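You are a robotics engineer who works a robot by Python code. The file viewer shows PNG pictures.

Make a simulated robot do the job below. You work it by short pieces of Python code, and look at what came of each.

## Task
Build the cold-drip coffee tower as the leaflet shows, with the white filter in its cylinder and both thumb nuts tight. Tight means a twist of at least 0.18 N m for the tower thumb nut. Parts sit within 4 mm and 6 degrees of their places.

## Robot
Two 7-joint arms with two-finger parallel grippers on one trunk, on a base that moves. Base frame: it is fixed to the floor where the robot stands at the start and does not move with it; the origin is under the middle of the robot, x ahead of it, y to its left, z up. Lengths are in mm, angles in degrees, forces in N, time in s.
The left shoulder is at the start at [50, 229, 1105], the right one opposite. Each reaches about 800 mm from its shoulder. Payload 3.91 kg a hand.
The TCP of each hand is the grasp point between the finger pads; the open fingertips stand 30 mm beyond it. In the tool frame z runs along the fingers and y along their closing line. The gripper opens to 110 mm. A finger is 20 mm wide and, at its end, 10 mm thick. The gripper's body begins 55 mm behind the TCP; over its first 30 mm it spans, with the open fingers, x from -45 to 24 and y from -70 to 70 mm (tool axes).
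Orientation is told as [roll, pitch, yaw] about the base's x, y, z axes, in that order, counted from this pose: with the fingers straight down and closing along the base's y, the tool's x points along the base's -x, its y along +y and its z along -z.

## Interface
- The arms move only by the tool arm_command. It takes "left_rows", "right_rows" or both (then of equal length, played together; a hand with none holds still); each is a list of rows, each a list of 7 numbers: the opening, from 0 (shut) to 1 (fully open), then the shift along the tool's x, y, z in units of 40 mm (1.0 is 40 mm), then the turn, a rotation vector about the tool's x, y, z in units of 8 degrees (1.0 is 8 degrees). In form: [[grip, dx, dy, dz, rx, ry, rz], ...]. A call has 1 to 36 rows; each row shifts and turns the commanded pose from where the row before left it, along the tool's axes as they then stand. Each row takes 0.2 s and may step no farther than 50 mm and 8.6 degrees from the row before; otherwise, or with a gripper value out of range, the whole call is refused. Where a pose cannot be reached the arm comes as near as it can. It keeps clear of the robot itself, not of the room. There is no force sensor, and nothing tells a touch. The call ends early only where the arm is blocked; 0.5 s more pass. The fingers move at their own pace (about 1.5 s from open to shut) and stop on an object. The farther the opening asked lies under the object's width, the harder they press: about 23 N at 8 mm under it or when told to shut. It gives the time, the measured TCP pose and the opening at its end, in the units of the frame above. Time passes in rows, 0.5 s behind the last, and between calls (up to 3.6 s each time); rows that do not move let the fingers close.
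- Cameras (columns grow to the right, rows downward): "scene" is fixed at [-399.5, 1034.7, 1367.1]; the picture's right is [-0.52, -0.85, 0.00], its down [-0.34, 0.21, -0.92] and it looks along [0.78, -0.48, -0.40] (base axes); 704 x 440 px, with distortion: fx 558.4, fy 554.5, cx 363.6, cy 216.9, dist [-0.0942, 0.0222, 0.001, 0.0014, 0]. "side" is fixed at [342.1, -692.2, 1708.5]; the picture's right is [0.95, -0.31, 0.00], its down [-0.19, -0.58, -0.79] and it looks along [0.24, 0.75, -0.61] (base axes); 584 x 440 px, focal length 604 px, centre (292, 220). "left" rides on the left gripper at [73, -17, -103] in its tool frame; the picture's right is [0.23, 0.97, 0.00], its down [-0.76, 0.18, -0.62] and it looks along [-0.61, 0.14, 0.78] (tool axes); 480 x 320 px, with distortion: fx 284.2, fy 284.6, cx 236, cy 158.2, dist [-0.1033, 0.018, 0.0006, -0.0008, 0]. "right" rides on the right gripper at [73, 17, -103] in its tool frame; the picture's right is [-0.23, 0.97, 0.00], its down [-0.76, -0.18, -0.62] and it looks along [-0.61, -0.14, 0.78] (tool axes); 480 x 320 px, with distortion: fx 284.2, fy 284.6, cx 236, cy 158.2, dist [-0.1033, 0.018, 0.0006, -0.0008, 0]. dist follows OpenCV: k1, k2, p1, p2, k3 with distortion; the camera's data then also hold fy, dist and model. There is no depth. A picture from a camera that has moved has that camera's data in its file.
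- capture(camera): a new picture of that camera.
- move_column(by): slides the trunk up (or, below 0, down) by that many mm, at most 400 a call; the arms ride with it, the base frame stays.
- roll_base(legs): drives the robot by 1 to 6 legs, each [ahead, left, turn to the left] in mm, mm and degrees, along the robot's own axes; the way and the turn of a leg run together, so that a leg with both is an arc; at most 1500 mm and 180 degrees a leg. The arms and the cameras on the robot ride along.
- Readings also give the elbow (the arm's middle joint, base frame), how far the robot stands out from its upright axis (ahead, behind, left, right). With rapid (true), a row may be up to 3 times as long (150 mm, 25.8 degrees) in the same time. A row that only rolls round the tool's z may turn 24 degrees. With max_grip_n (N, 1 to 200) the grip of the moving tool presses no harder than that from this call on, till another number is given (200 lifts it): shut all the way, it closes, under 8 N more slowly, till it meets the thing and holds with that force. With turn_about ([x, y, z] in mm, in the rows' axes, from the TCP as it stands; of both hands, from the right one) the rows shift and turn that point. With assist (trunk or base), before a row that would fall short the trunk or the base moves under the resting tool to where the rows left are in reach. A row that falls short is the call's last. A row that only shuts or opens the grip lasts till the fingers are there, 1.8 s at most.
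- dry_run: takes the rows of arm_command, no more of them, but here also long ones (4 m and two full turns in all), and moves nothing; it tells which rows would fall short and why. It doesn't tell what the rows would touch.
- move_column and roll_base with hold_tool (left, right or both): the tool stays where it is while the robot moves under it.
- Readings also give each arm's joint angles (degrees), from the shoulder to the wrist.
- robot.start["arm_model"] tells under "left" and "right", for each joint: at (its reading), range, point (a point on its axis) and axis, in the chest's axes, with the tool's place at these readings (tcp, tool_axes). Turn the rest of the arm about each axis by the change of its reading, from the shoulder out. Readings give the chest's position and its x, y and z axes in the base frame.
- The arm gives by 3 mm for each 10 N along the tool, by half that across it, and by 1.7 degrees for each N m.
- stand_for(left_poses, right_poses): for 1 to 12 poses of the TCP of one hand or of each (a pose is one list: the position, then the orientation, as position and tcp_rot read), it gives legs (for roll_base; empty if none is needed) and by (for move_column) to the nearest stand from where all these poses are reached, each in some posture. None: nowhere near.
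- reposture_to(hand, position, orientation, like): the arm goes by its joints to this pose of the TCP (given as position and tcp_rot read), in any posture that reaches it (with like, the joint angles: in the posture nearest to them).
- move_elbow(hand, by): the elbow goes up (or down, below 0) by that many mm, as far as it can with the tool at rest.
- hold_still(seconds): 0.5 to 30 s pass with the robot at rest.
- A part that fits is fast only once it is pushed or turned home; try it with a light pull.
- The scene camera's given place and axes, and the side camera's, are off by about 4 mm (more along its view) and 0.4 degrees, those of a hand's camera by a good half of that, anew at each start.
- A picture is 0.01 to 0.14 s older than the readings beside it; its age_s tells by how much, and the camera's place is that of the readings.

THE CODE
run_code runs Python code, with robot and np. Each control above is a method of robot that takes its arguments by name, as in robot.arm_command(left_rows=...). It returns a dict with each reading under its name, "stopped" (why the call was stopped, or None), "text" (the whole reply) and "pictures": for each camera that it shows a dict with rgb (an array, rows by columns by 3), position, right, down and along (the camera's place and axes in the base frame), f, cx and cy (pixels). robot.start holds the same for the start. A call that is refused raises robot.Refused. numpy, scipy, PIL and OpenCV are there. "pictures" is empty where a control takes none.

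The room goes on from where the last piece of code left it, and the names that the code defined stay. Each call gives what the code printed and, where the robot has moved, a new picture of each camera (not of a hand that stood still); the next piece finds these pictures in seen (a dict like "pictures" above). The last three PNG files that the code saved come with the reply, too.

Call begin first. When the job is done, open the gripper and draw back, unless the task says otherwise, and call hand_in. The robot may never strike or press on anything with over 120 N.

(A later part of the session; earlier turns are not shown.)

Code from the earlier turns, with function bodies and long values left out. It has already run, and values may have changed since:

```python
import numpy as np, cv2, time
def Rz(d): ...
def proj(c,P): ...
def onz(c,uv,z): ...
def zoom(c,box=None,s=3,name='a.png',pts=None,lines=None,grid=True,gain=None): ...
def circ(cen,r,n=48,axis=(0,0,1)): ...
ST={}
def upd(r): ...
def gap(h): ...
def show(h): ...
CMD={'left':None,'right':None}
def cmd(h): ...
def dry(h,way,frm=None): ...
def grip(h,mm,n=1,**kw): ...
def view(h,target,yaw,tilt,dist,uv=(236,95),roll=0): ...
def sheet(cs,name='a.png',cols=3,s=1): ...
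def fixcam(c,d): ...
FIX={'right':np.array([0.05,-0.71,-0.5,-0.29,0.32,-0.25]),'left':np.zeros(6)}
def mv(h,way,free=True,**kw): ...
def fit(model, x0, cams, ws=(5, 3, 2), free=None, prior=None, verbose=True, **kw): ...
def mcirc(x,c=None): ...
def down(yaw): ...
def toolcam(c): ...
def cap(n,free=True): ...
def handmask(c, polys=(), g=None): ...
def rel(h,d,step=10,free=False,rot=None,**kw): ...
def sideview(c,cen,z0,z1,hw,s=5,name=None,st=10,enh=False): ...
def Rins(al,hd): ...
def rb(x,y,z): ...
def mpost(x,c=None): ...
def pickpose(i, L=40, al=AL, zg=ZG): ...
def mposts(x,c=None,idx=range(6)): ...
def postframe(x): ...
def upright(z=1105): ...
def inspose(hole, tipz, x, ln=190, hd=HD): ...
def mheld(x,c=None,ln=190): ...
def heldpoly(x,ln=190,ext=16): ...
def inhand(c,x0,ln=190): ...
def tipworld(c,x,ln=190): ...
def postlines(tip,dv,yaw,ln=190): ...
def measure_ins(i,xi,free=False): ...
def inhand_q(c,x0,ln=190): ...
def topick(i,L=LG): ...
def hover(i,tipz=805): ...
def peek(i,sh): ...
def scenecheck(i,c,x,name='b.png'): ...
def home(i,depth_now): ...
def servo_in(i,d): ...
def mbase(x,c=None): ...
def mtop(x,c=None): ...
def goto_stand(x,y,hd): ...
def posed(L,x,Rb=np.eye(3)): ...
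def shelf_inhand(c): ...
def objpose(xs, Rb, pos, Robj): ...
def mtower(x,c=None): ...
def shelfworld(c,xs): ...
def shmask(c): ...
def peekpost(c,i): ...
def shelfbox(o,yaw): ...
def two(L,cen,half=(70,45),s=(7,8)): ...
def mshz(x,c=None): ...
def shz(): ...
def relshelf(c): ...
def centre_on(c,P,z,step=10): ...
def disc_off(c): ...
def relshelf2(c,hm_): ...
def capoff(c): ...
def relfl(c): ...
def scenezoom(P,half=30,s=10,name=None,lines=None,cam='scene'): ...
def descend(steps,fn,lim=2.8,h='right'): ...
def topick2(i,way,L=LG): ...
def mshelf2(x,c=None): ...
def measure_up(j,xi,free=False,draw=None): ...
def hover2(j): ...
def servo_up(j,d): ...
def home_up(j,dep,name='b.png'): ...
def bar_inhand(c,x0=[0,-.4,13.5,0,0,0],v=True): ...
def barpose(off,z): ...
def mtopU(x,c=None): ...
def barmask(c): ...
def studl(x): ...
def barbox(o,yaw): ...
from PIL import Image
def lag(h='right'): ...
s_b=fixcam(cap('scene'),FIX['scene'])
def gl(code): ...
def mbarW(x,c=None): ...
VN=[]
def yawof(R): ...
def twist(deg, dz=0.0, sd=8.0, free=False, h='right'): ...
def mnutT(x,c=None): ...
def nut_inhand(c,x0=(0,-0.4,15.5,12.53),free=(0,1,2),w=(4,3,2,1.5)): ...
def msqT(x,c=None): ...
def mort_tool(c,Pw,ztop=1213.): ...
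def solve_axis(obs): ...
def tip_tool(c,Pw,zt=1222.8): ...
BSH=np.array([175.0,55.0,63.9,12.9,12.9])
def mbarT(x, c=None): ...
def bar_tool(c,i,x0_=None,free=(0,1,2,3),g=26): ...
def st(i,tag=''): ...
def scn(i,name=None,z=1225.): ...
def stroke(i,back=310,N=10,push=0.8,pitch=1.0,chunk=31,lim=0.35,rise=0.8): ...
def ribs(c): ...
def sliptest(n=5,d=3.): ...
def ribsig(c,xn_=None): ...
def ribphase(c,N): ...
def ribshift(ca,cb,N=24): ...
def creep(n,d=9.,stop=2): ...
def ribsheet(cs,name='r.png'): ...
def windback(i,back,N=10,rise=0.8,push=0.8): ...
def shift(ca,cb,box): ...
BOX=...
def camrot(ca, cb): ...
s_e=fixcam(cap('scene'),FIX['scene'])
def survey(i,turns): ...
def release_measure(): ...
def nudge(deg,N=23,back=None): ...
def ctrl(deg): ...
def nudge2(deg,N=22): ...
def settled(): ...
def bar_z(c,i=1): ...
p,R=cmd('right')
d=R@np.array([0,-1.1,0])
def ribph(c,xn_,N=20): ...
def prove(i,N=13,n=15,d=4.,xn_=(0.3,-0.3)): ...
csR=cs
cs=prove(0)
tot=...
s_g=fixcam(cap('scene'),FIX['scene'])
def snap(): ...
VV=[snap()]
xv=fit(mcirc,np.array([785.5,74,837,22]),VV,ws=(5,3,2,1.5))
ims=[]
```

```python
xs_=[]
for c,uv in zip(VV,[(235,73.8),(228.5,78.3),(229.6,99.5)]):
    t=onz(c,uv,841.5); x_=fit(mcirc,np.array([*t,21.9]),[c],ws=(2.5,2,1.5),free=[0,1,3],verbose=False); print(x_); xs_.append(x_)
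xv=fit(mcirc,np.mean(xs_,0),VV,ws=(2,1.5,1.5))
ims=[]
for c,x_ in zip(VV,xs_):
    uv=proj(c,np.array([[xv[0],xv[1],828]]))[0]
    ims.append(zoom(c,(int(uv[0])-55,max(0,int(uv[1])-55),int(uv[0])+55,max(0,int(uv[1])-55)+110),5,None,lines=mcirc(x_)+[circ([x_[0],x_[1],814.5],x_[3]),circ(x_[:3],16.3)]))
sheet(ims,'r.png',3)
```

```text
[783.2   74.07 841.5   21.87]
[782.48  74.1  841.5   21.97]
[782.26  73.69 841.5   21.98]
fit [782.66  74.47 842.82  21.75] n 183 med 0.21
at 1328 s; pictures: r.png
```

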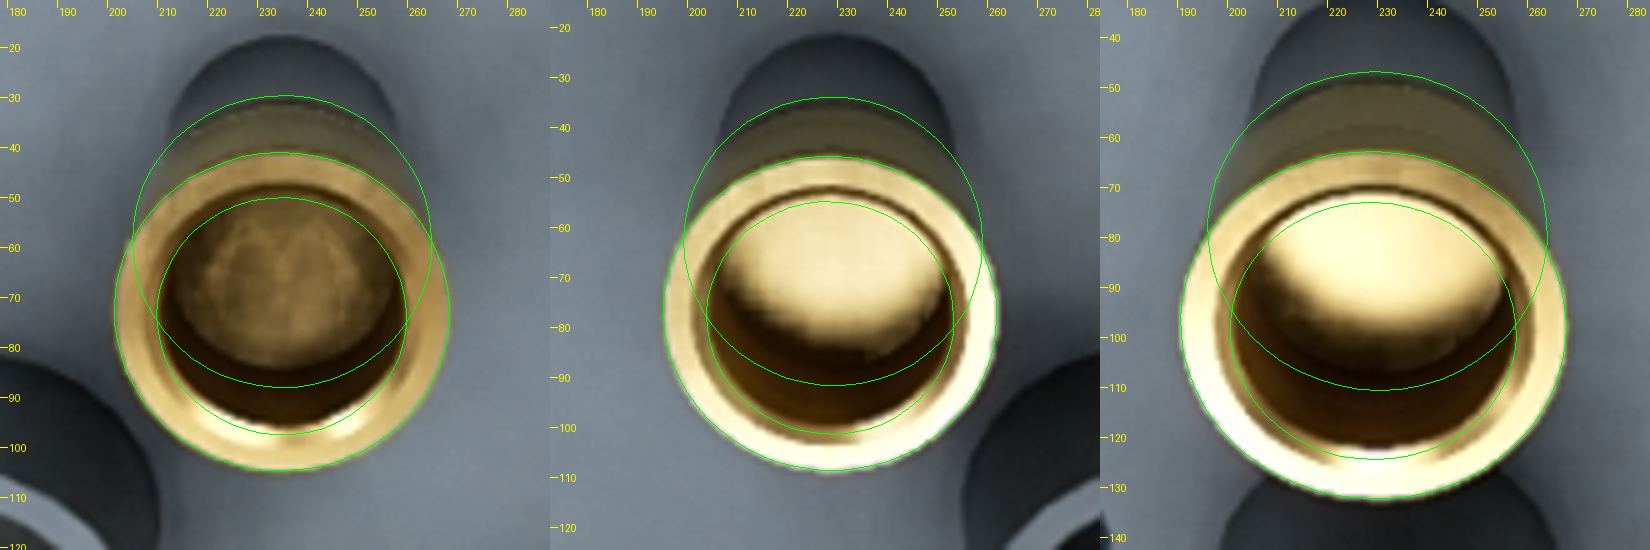

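```python
grip('right',62)
mv('right',[(np.array([782.6,74.2,880.]),down(-57),10)],quiet=True)
def cup_tool(c,x0,free=(0,1,2),w=(3,2,1.5)):
    return fit(mnutT,np.array(x0,float),[toolcam(c)],ws=w,free=list(free),verbose=False,mask=handmask(c))
c=snap(); p,R=c['est']; t0=R.T@(np.array([782.6,74.2,842])-p); t=cup_tool(c,[*t0,21.9]); t2=cup_tool(c,[*t0,21.9],free=(0,1,3)); print(t0,t,t2)
p,R=cmd('right'); d=R@np.array([t2[0]-0.15,t2[1]+0.4,0])
rel('right',[d[0],d[1],849-p[2]],step=7,quiet=True)
c=settled(); t=cup_tool(c,[0.1,-0.3,7,21.9]); t2=cup_tool(c,[0.1,-0.3,7,21.9],free=(0,1,3)); print(t,t2,lag())
zoom(toolcam(c),(130,40,350,210),4,'r.png',lines=mnutT(t))
```

```text
right gap 61.9 pos [785.4, 74.7, 885.5] 
[-0.06 -0.45 38.45] [-0.27 -0.64 38.51 21.9 ] [-0.24 -0.64 38.45 21.89]
[ 0.04  0.2   6.93 21.9 ] [-0.    0.19  7.   21.91] (array([ 0.8,  0.7, -1.5]), array([ 0.08, -0.03, -0.14]))
at 1332 s; pictures: scene, right, side, r.png
```

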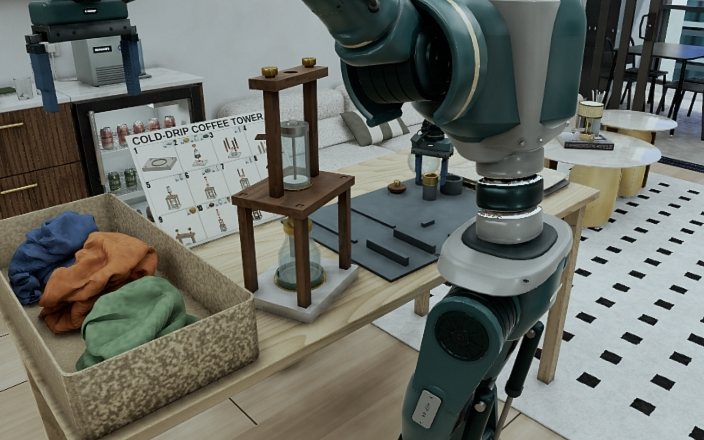

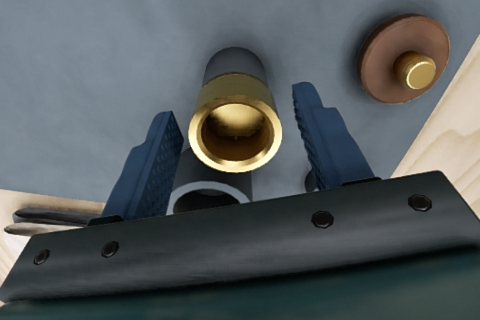

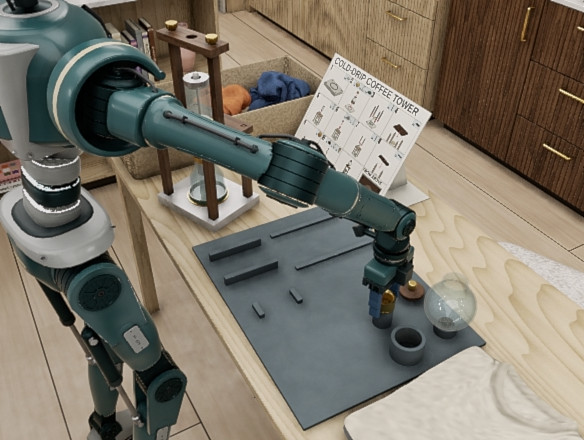

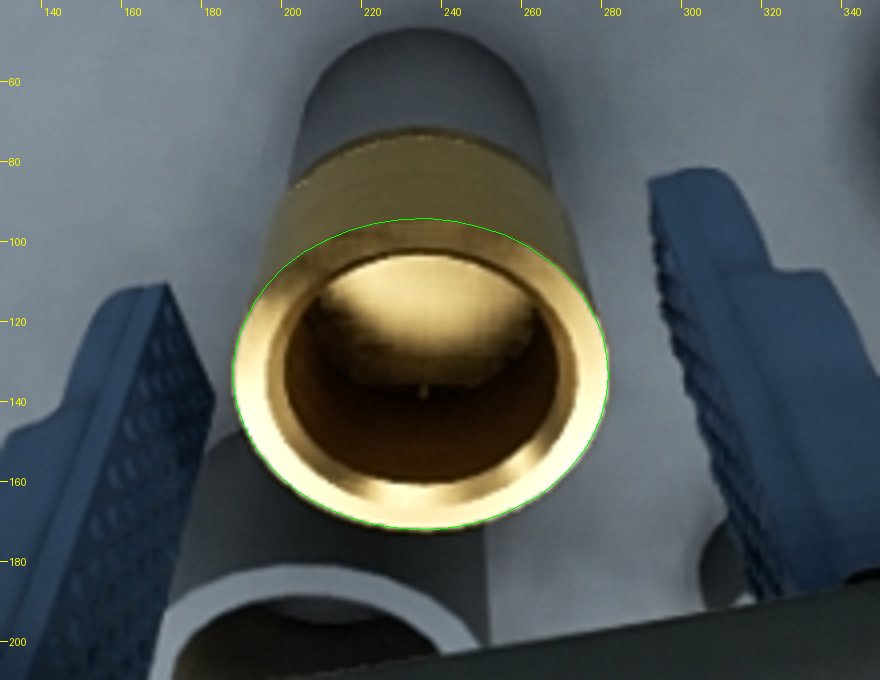

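```python
p,R=cmd('right'); rel('right',R@np.array([0,0.45,0]),step=2,quiet=True)
grip('right',33,max_grip_n=20)
c=settled(); print(cup_tool(c,[0.1,-0.3,7,21.9]))
for dz in (5,15,25,25):
    rel('right',[0,0,dz],step=4,quiet=True); c=settled(); print(dz,cup_tool(c,[0.1,-0.3,7,21.9]),gap('right'),lag()[0])
xcup=cup_tool(c,[0.1,-0.3,7,21.9])
cs_=fixcam(cap('side'),FIX['side']); cc_=fixcam(cap('scene'),FIX['scene'])
P=cmd('right')[0]
sheet([sideview(cs_,P[:2],800,930,45,s=6,name=None),sideview(cc_,P[:2],800,930,45,s=6,name=None)],'s.png',2)
```

```text
right gap 43.5 pos [783.2, 74.0, 850.9] 
[ 0.12 -0.3   8.09 21.9 ]
5 [ 0.01 -0.29  8.22 21.9 ] 43.4 [ 0.3  1.1 -0.5]
15 [ 0.03 -0.29  8.23 21.9 ] 43.4 [-1.4  0.5 -0.7]
25 [-0.05 -0.31  8.28 21.9 ] 43.4 [-1.9 -0.1 -1.1]
25 [-0.03 -0.29  8.31 21.9 ] 43.4 [1.3 0.7 1.4]
at 1343 s; pictures: scene, right, side, s.png
```

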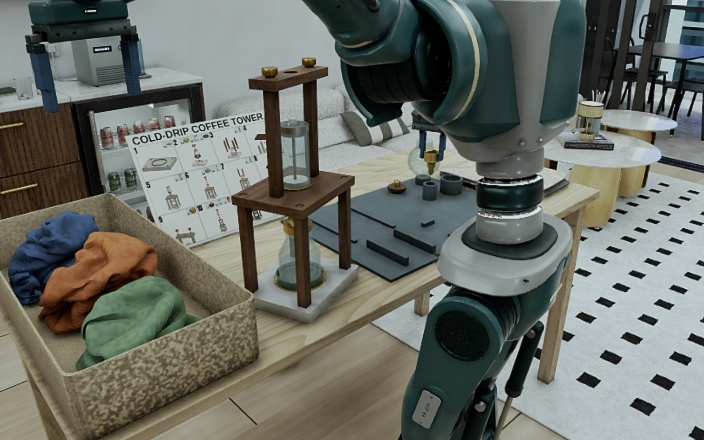

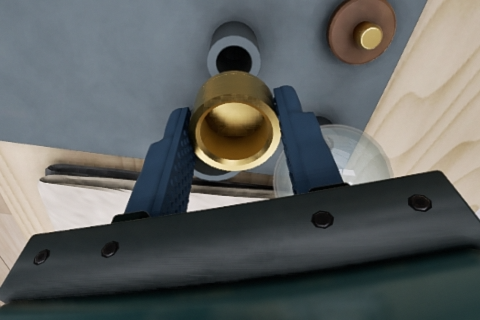

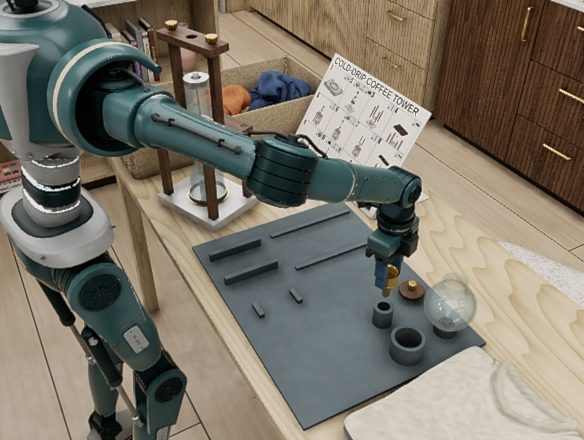

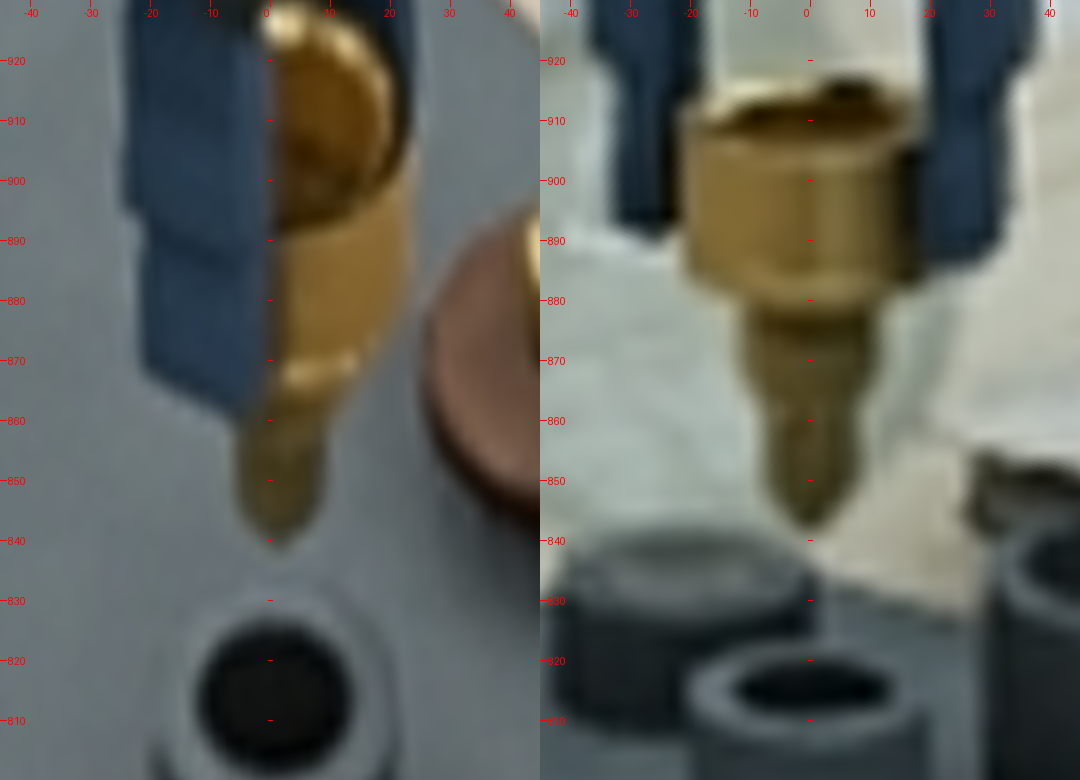

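```python
mv('right',[(np.array([775,90,1000.]),down(-57),20),(np.array([700,230,1200.]),down(-57),30),(np.array([650,400,1340.]),down(-57),30),(np.array([528.4,611.7,1340.]),down(-57),20),(np.array([528.4,611.7,1330.]),down(-57),10)])
def cupmask(c):
    return handmask(c,polys=[[tuple(q) for z in (7,36) for q in circ([0,-0.3,z],22.5,24)]],g=43)
def hole_tool(c,ztop=1212.4,mask=None,free=(0,1,3)):
    p,R=c['est']; t=R.T@(np.array([528.4,611.7,ztop])-p)
    return fit(mnutT,np.array([*t,12.95]),[toolcam(c)],ws=(4,3,2,1.5),free=list(free),verbose=False,mask=cupmask(c) if mask is None else mask)
ob=[];ims=[]
for d in (0,90,-90):
    if d: twist(d)
    c=snap(); t=hole_tool(c); print(round(yawof(c['cmd'][1])),t,np.round(c['est'][0],1),cup_tool(c,xcup)); ob.append((c['cmd'][1],t))
    ims.append(zoom(toolcam(c),(190,10,280,100),6,None,lines=mnutT(t)))
print(solve_axis(ob)); show('right')
sheet(ims,'r.png',3)
```

```text
right at [ 527.3  611.  1328.9] err [-1.1 -0.7 -1.1] roterr [-0.11  0.17 -0.1 ] gap 43.4
-57 [  0.51   0.09 117.22  13.16] [ 528.   611.2 1329.6] [-0.28 -0.34  8.82 21.9 ]
33 [  3.38  -0.53 117.23  10.58] [ 527.9  611.5 1329.6] [-0.19 -0.25  8.66 21.9 ]
-57 [ -0.36  -0.32 117.67  13.24] [ 528.   611.7 1330.1] [-0.26 -0.31  8.78 21.9 ]
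(array([1.93, 1.33]), array([-0.21, -2.34]), array([ 0.44,  0.21, -0.  , -0.  , -0.44, -0.21]))
right pos [528.6, 611.8, 1329.6] rot [-0.3, 0.1, -56.7] gap 43.4 q [133.4, 0.4, -98.7, 74.1, -46.0, 94.9, -27.8] elb [542.5, 315.8, 1481.8] t 1362.0
at 1362 s; pictures: scene, right, side, r.png
```

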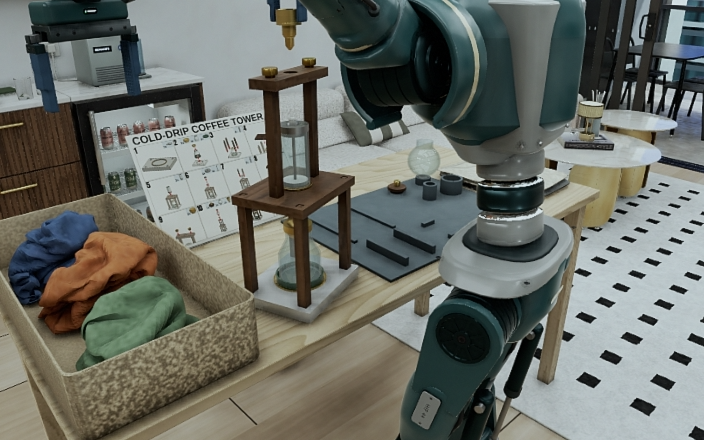

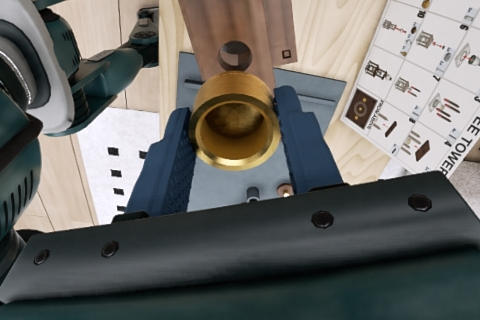

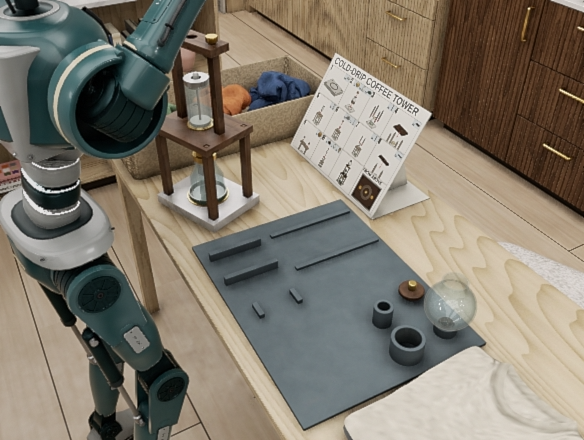

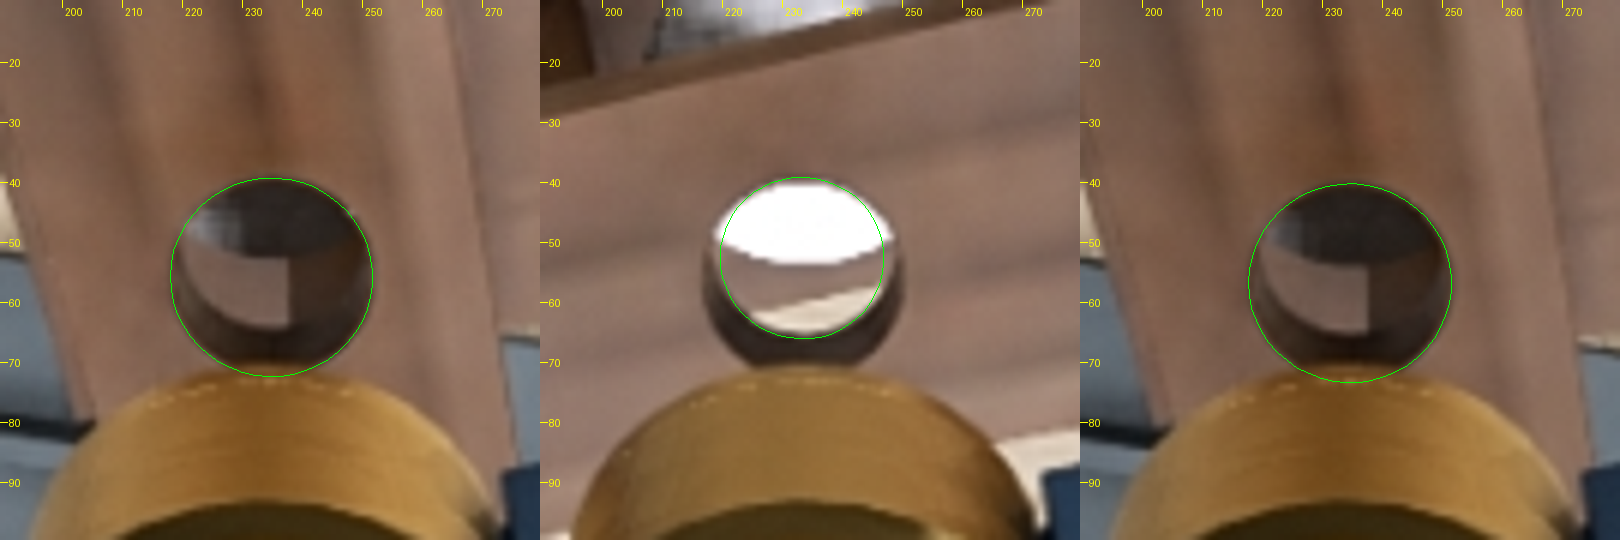

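```python
def mbarC(x,c=None):
    L_=mbarW([*x[:4],*BSH]); return L_[:4]
def barC(c,mask=None):
    p,R=c['est']; t=R.T@(np.array([528.4,611.7,1212.4])-p); d=R.T@Rz(-57.2)@[1,0,0]
    return fit(mbarC,np.array([*t,np.degrees(np.arctan2(d[1],d[0]))]),[toolcam(c)],ws=(4,3,2,1.5),free=[1,2,3],verbose=False,mask=cupmask(c) if mask is None else mask)
p,R=cmd('right'); rel('right',R@np.array([0,0.3,0])+[0,0,-33],step=6,quiet=True)
c=settled(); print(cmd('right')[0],barC(c),lag()[0]); a=scenezoom(np.array([528.4,611.7,1235.]),32,11,None)
rel('right',[0,0,-26],step=4,quiet=True)
c=settled(); print(cmd('right')[0],barC(c),lag()[0],cup_tool(c,xcup)); b=scenezoom(np.array([528.4,611.7,1225.]),32,11,None)
sheet([a,b],'s.png',2)
```

```text
[ 528.16  611.66 1296.98] [  -1.43   -0.34   84.55 -180.47] [ 0.1  1.4 -0.9]
[ 528.16  611.66 1270.98] [  -0.68    0.11   57.23 -179.89] [-0.5  0.6 -0.3] [-0.21 -0.33  8.7  21.9 ]
at 1367 s; pictures: scene, right, side, s.png
```

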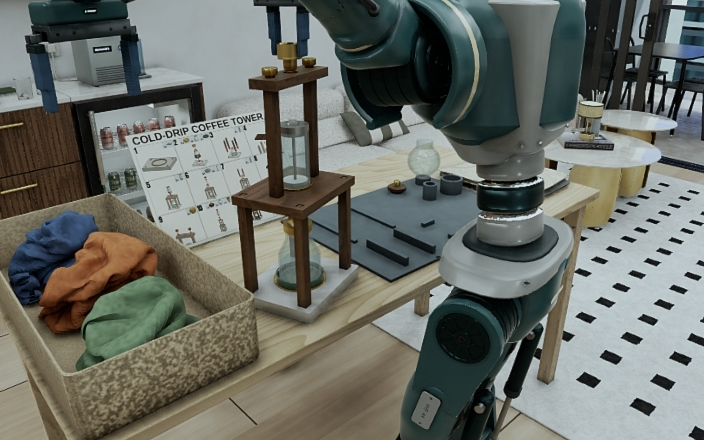

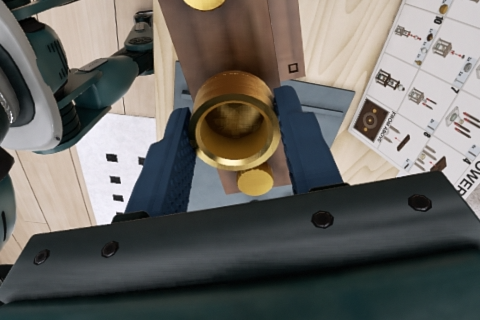

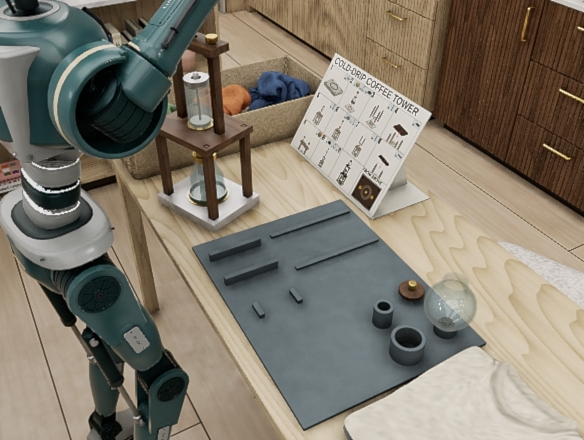

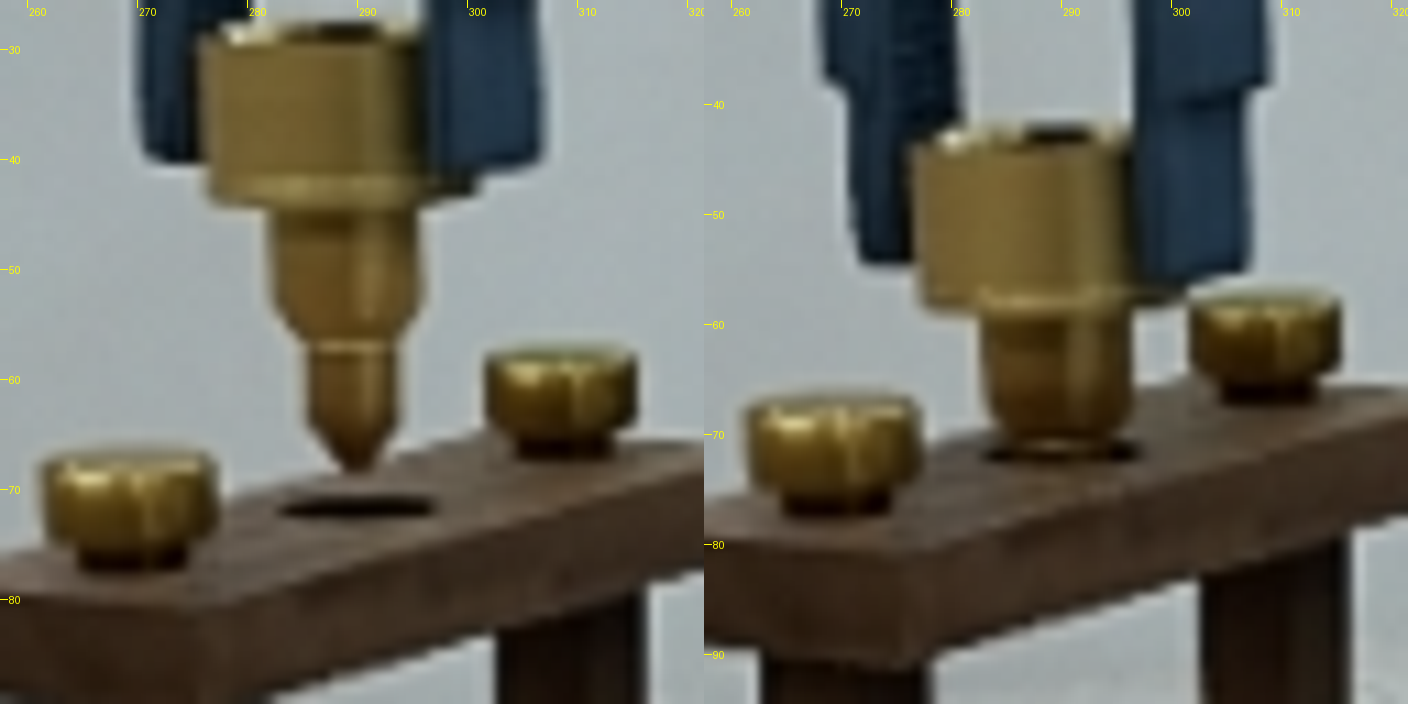

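```python
def rnut_tool(c,x0):
    return fit(mnutT,np.array(x0,float),[toolcam(c)],ws=(3,2,1.5),free=[0,1,2],verbose=False,mask=cupmask(c))
off=None
for k,dz in enumerate((3,3,3,3,3,3,2,2,1.5,1.5,1.5)):
    rel('right',[0,0,-dz],step=2,quiet=True)
    c=settled(); xb_=barC(c); zc=cmd('right')[0][2]; xc_=cup_tool(c,xcup)
    if off is None: off=xb_[2]-zc
    print('cmd %.1f'%zc,'bar',np.round(xb_[1:3],1),'give %.1f'%(xb_[2]-zc-off),'lag',lag()[0],'cup',np.round(xc_[:3],2))
    if xb_[2]-zc-off>2.2 and lag()[0][2]>1.5: break
scenezoom(np.array([528.4,611.7,1210.]),36,12,'s.png')
```

```text
cmd 1268.0 bar [-0.2 54.5] give 0.0 lag [ 0.1  0.3 -0.1] cup [-0.19 -0.33  8.67]
cmd 1265.0 bar [ 0.7 50.8] give -0.6 lag [-0.9  1.5  0. ] cup [-0.16 -0.33  8.63]
cmd 1262.0 bar [ 0.  47.7] give -0.7 lag [-0.5  0.5 -0.3] cup [-0.15 -0.34  8.62]
cmd 1259.0 bar [-0.7 44.7] give -0.8 lag [ 1.2  0.8 -1.2] cup [-0.12 -0.34  8.57]
cmd 1256.0 bar [ 0.1 41.8] give -0.6 lag [ 0.4  1.6 -0.1] cup [-0.1  -0.34  8.56]
cmd 1253.0 bar [-0.5 39.3] give -0.1 lag [0.3 0.4 0.1] cup [-0.13 -0.34  8.61]
cmd 1251.0 bar [-0.6 37.4] give -0.0 lag [0.6 1.4 0.3] cup [-0.19 -0.33  8.67]
cmd 1249.0 bar [-0.1 35.7] give 0.3 lag [0.5 0.4 0.8] cup [-0.19 -0.35  8.67]
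cmd 1247.5 bar [-0.2 34.2] give 0.3 lag [ 0.2  1.1 -0.7] cup [-0.12 -0.35  8.58]
cmd 1246.0 bar [-0.3 32.9] give 0.5 lag [1.2 0.6 0.2] cup [-0.21 -0.35  8.69]
cmd 1244.5 bar [-0.3 32.9] give 1.9 lag [1.3 0.2 1.9] cup [-0.27 -0.36  8.76]
at 1383 s; pictures: scene, right, side, s.png
```

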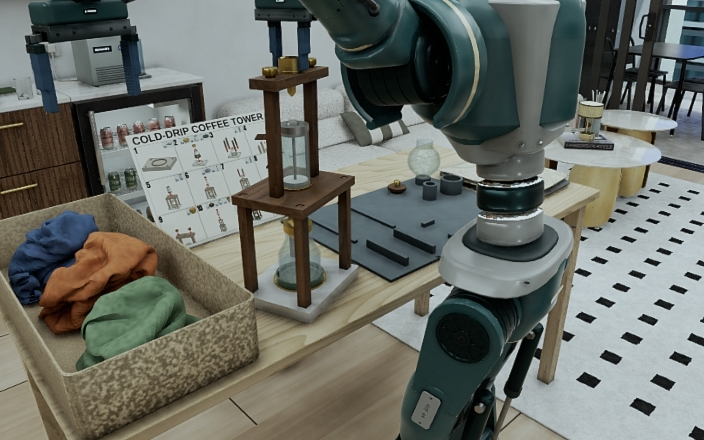

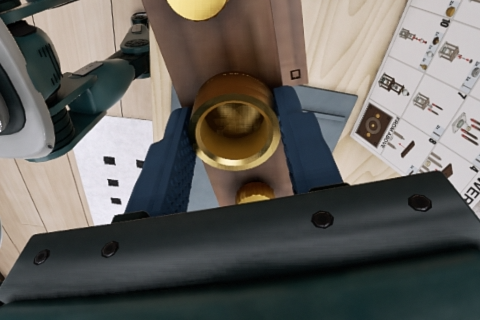

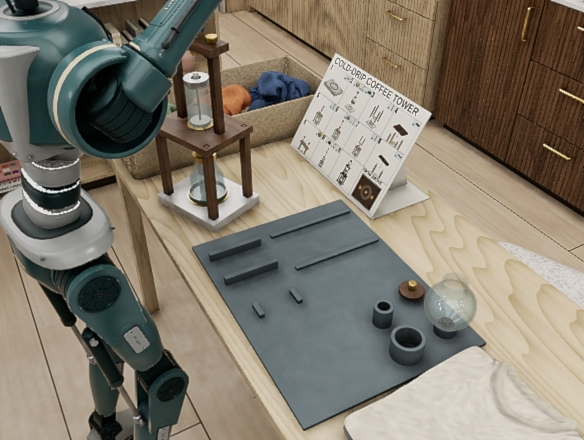

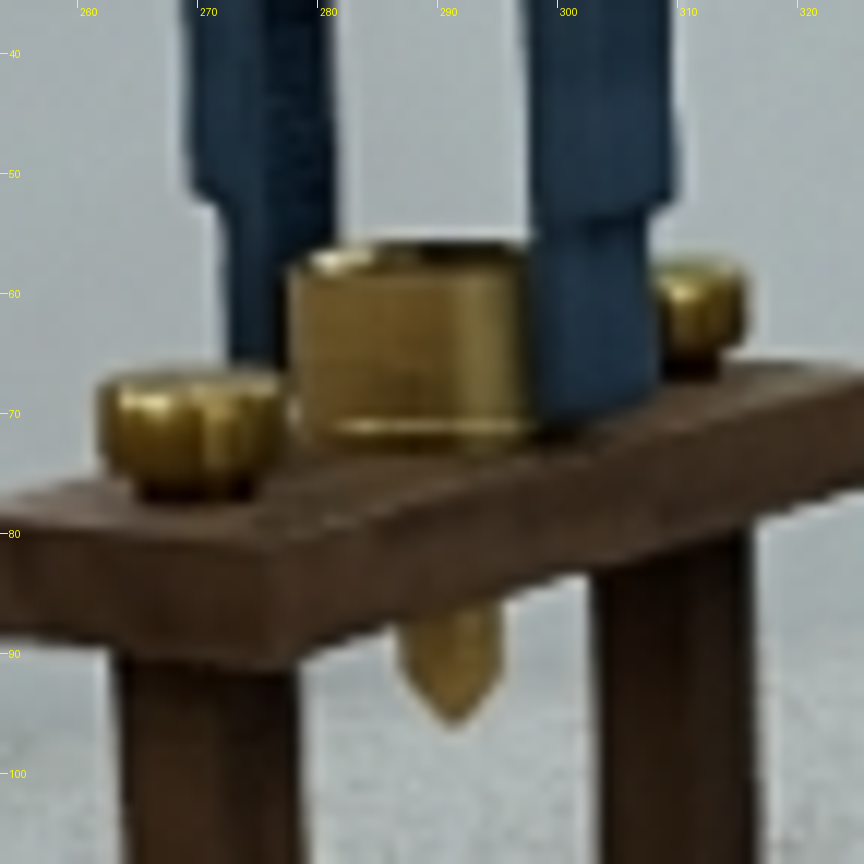

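```python
rel('right',[0,0,-2],step=2,quiet=True); c=settled(); print(barC(c),lag()[0])
rel('right',[0,0,3.4],step=2,quiet=True)
grip('right',62)
rel('right',[0,0,45],step=8,free=True,quiet=True)
c=snap(); p,R=c['est']; t0=R.T@(np.array([528.4,611.7,1238])-p); t=cup_tool(c,[*t0,21.9]); print(t0,t,p+R@t[:3])
VC=[c]
twist(90,free=True); c=snap(); p,R=c['est']; t0=R.T@(np.array([528.4,611.7,1238])-p); t=cup_tool(c,[*t0,21.9]); print(t0,t,p+R@t[:3]); VC.append(c)
xcupW=fit(mcirc,np.array([528.4,611.7,1238,21.9]),VC,ws=(2,1.5),free=[0,1,2])
twist(-60,free=True)
rel('right',[0,0,20],step=15,free=True,quiet=True)
scenezoom(np.array([528.4,611.7,1210.]),36,12,'s.png')
# reach of the globe and the lid from this stand
for P in ([897,11,950],[897,11,920],[877,127,815]):
    for yaw in (-30,-60,-90):
        print(P,yaw,str(dry('right',[(np.array([650,400,1310.]),down(-30),40),(np.array([700,230,1180.]),down(yaw),40),(np.array([850,60,1000.]),down(yaw),40),(np.array(P,float),down(yaw),40)]))[:150])
```

```text
[   0.31   -0.26   32.75 -179.91] [1.5 0.3 3.8]
right gap 62.0 pos [529.2, 612.5, 1244.5] 
[-0.1 -0.3 52.8] [-0.3  -0.44 51.34 21.9 ] [ 528.39  611.46 1239.47]
[ 0.53 -0.41 52.7 ] [ 0.52 -0.94 52.01 21.9 ] [ 528.7   611.26 1238.69]
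fit [ 528.5   611.19 1238.99   21.9 ] n 106 med 0.14
[897, 11, 950] -30 every row is in reach
[897, 11, 950] -60 every row is in reach
[897, 11, 950] -90 every row is in reach
[897, 11, 920] -30 every row is in reach
[897, 11, 920] -60 every row is in reach
[897, 11, 920] -90 every row is in reach
[877, 127, 815] -30 every row is in reach
[877, 127, 815] -60 every row is in reach
[877, 127, 815] -90 every row is in reach
at 1397 s; pictures: scene, right, side, s.png
```

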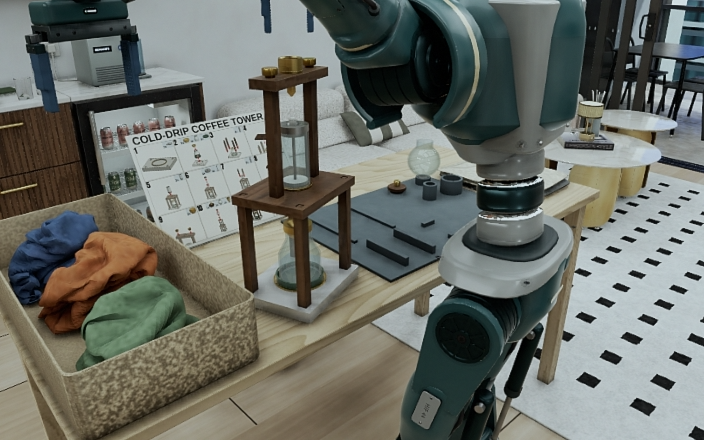

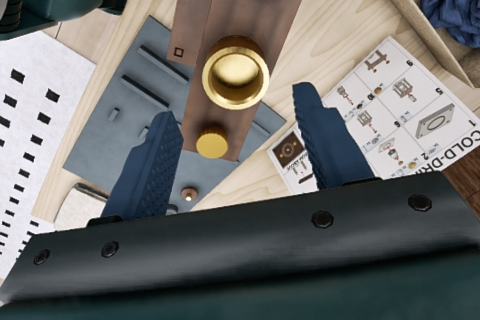

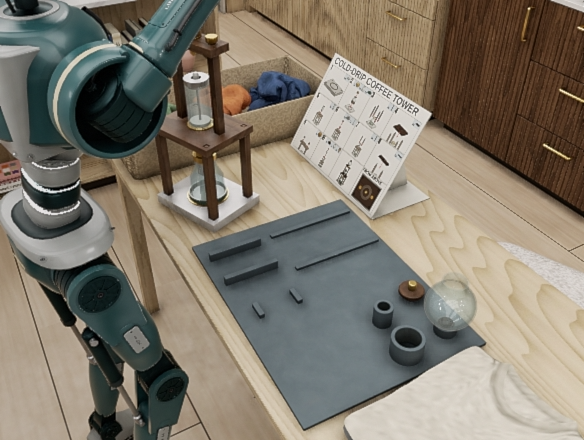

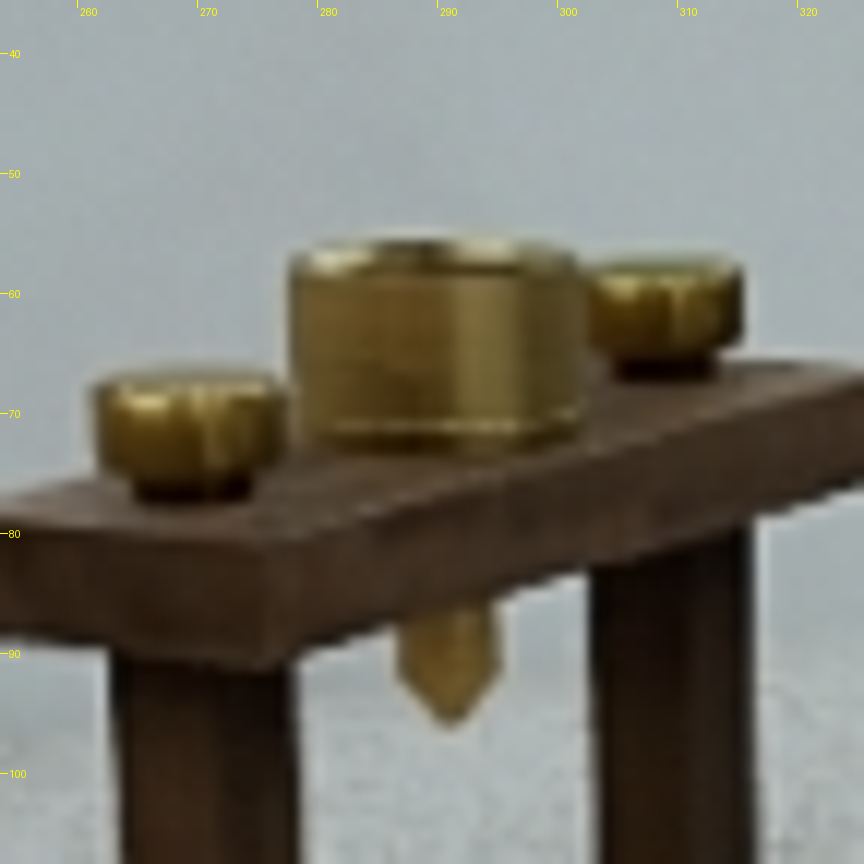

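```python
for z in (1400,1415,1430,1445,1460):
    print(z,str(dry('right',[(np.array([528.5,611.3,z]),down(-30),15)]))[:160])
print(ST['trunk travel left (down, up)'])
grip('right',76)
mv('right',[(np.array([650,400,1310.]),down(-30),30),(np.array([700,230,1180.]),down(-40),30),(np.array([850,60,1020.]),down(-50),30),(np.array([897,11,975.]),down(-50),15)])
VG=[snap()]; show('right')
zoom(VG[0],None,2,'r.png')
```

```text
1400 every row is in reach
1415 every row is in reach
1430 every row is in reach
1445 every row is in reach
1460 every row is in reach
[-489.0, 14.0]
right gap 76.6 pos [527.9, 611.7, 1310.4] 
right at [898.6  11.5 974.3] err [ 1.6  0.5 -0.7] roterr [ 0.22  0.05 -0.  ] gap 76.6
right pos [898.5, 11.1, 974.4] rot [0.1, 0.0, -50.1] gap 76.6 q [84.4, 55.8, -113.7, 30.3, -66.5, 73.3, -135.0] elb [611.8, 56.7, 1243.7] t 1405.4
at 1405 s; pictures: scene, right, side, r.png
```

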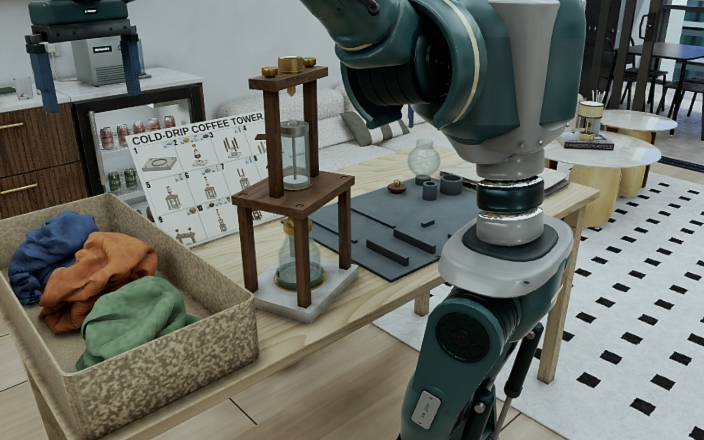

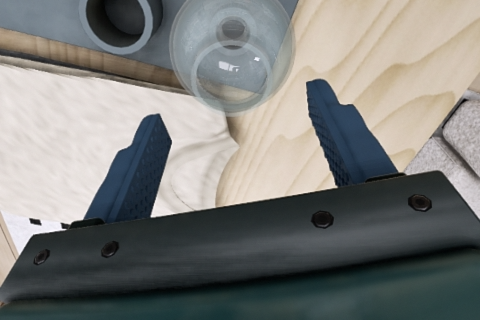

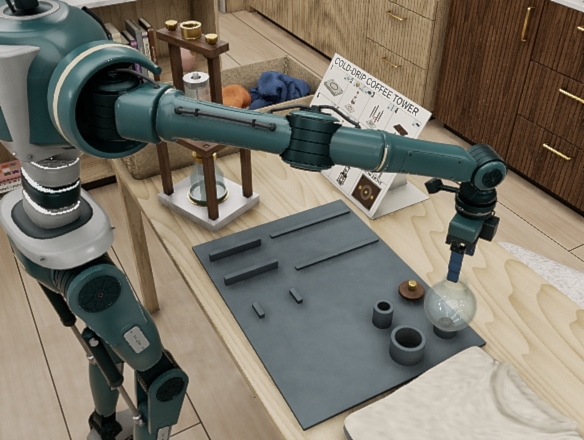

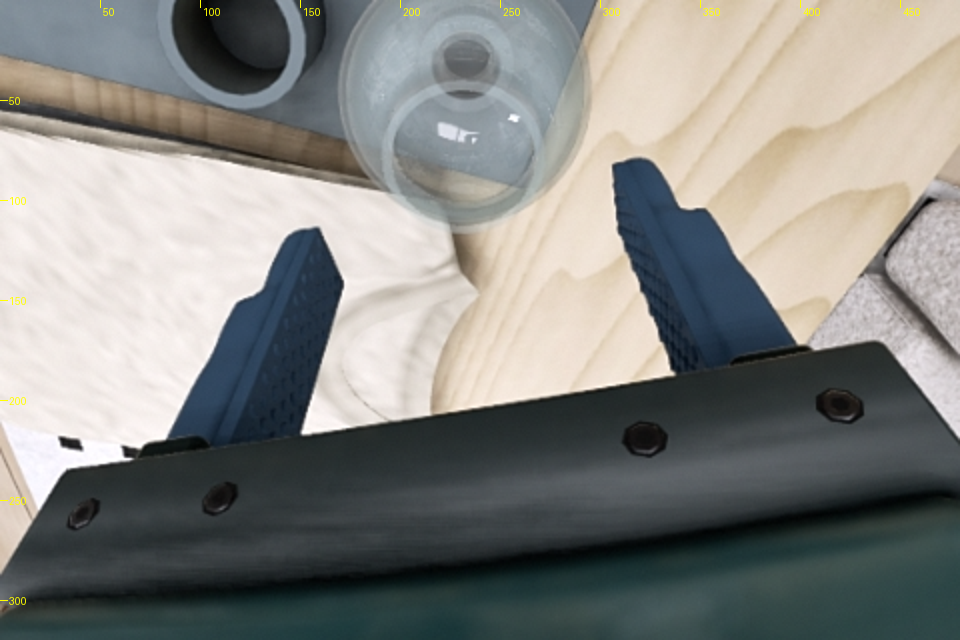

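```python
mv('right',[(np.array([897,11,975.]),down(-135),15)],quiet=True); VG.append(snap())
mv('right',[(np.array([885,22,965.]),down(-90),15)],quiet=True); VG.append(snap())
p,R=view('right',np.array([897,11,860.]),-45,85,290,uv=(236,85))
print(p.round(), (p+R@[73,17,-103]).round(), (p+R@[0,0,30]).round())
way=[(np.array([800,105,985.]),down(-45),25),(p+[0,0,70],R,20),(p,R,15)]
print(dry('right',way))
mv('right',way); VG.append(snap()); show('right')
sideview(VG[-1],np.array([897,11]),760,925,65,s=6,name='n.png',st=10)
sheet([zoom(c,(150,0,330,150),4,None) for c in VG[:3]],'r.png',3)
```

```text
[777. 121. 899.] [693. 215. 885.] [798. 105. 885.]
every row is in reach
right at [777.6 120.6 900.2] err [ 0.21 -0.54  0.93] roterr [-0.04 -0.11 -0.11] gap 76.6
right pos [777.8, 120.9, 900.3] rot [5.9, -61.3, -45.3] gap 76.6 q [79.0, 58.2, -133.8, 102.3, -164.2, 85.5, -31.6] elb [599.2, 39.5, 1224.6] t 1416.3
at 1416 s; pictures: scene, right, side, n.png
```

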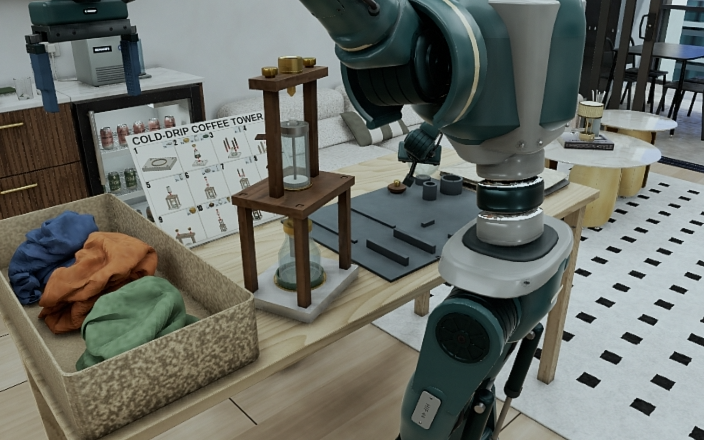

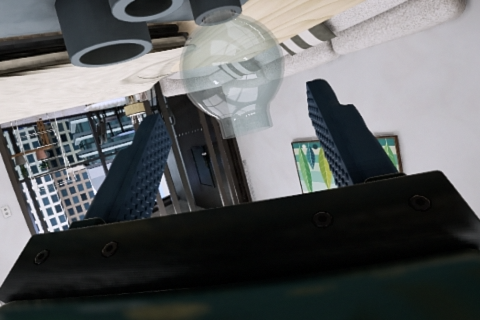

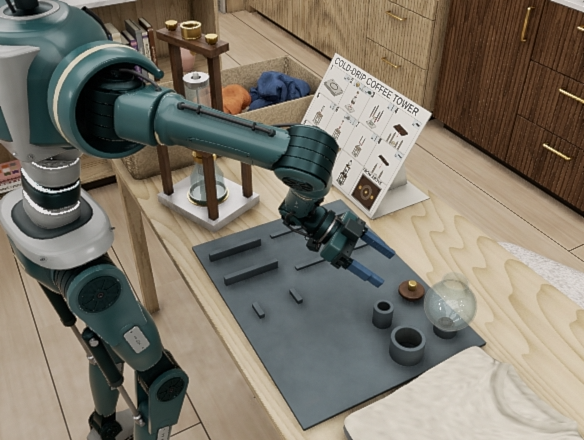

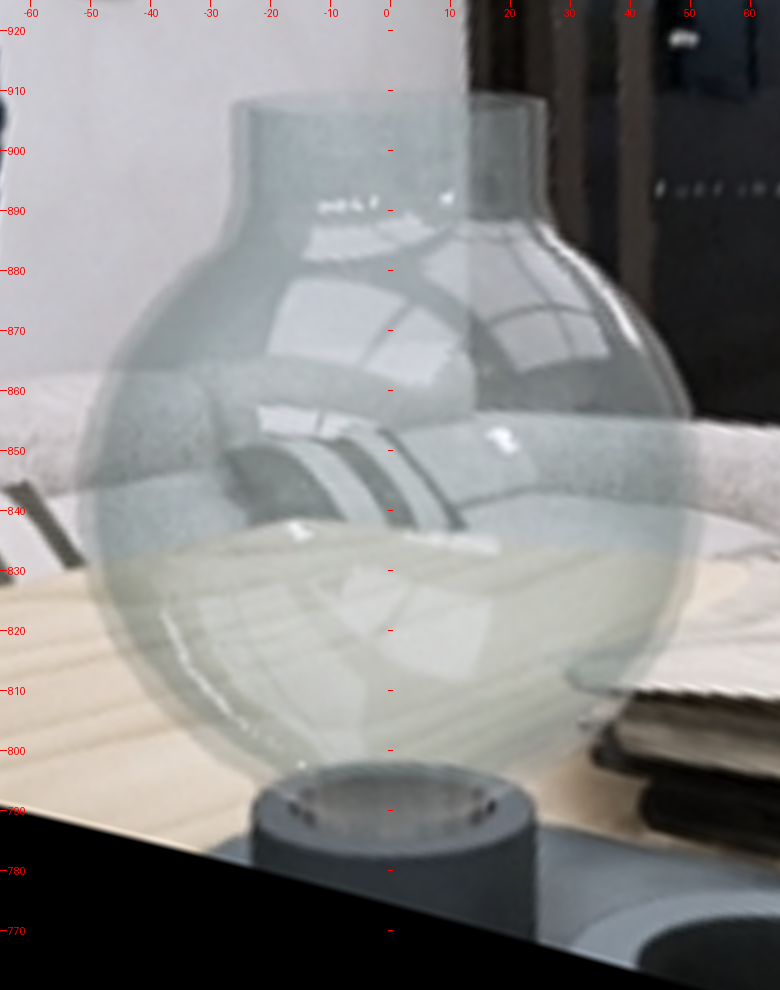

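```python
mv('right',[(p+[0,0,70],R,15),(np.array([800,105,985.]),down(-45),20),(np.array([897,11,975.]),down(-80),20),(np.array([897,11,952.]),down(-80),10)],quiet=True)
VG.append(snap()); show('right')
TG=[VG[0],VG[1],VG[2],VG[4]]
def mneck(x,c=None): return [circ(x[:3],x[3]),circ(x[:3],x[4])]
for c in TG: print(fit(mneck,np.array([897,11,908,26,23.2]),[c],ws=(2.5,2,1.5),free=[0,1,3,4],verbose=False,minq=2))
xg=fit(mneck,np.array([897,11,908,26,23.2]),TG,ws=(2.5,2,1.5),minq=2)
ims=[]
for c in TG:
    uv=proj(c,np.array([xg[:3]]))[0]; b=(int(uv[0])-62,max(0,int(uv[1])-62),int(uv[0])+62,max(0,int(uv[1])-62)+124)
    ims.append(zoom(c,b,5,None,lines=[circ(xg[:3],xg[3])[::6][:,None][k] for k in range(0)]+[circ(xg[:3],xg[3])[:13],circ(xg[:3],xg[3])[24:37]]))
sheet(ims,'r.png',2)
```

```text
right pos [896.8, 11.8, 951.5] rot [0.1, -0.3, -80.0] gap 76.6 q [78.0, 54.2, -106.7, 26.6, -69.2, 72.0, -106.6] elb [613.3, 64.6, 1225.4] t 1422.0
[895.    11.79 908.    25.81  22.78]
[895.95  11.06 908.    24.28  24.26]
[896.81  12.3  908.    24.24  24.1 ]
[896.83  12.28 908.    24.35  23.99]
fit [896.76  12.09 907.57  24.35  24.25] n 303 med 0.5
at 1422 s; pictures: scene, right, side, r.png
```

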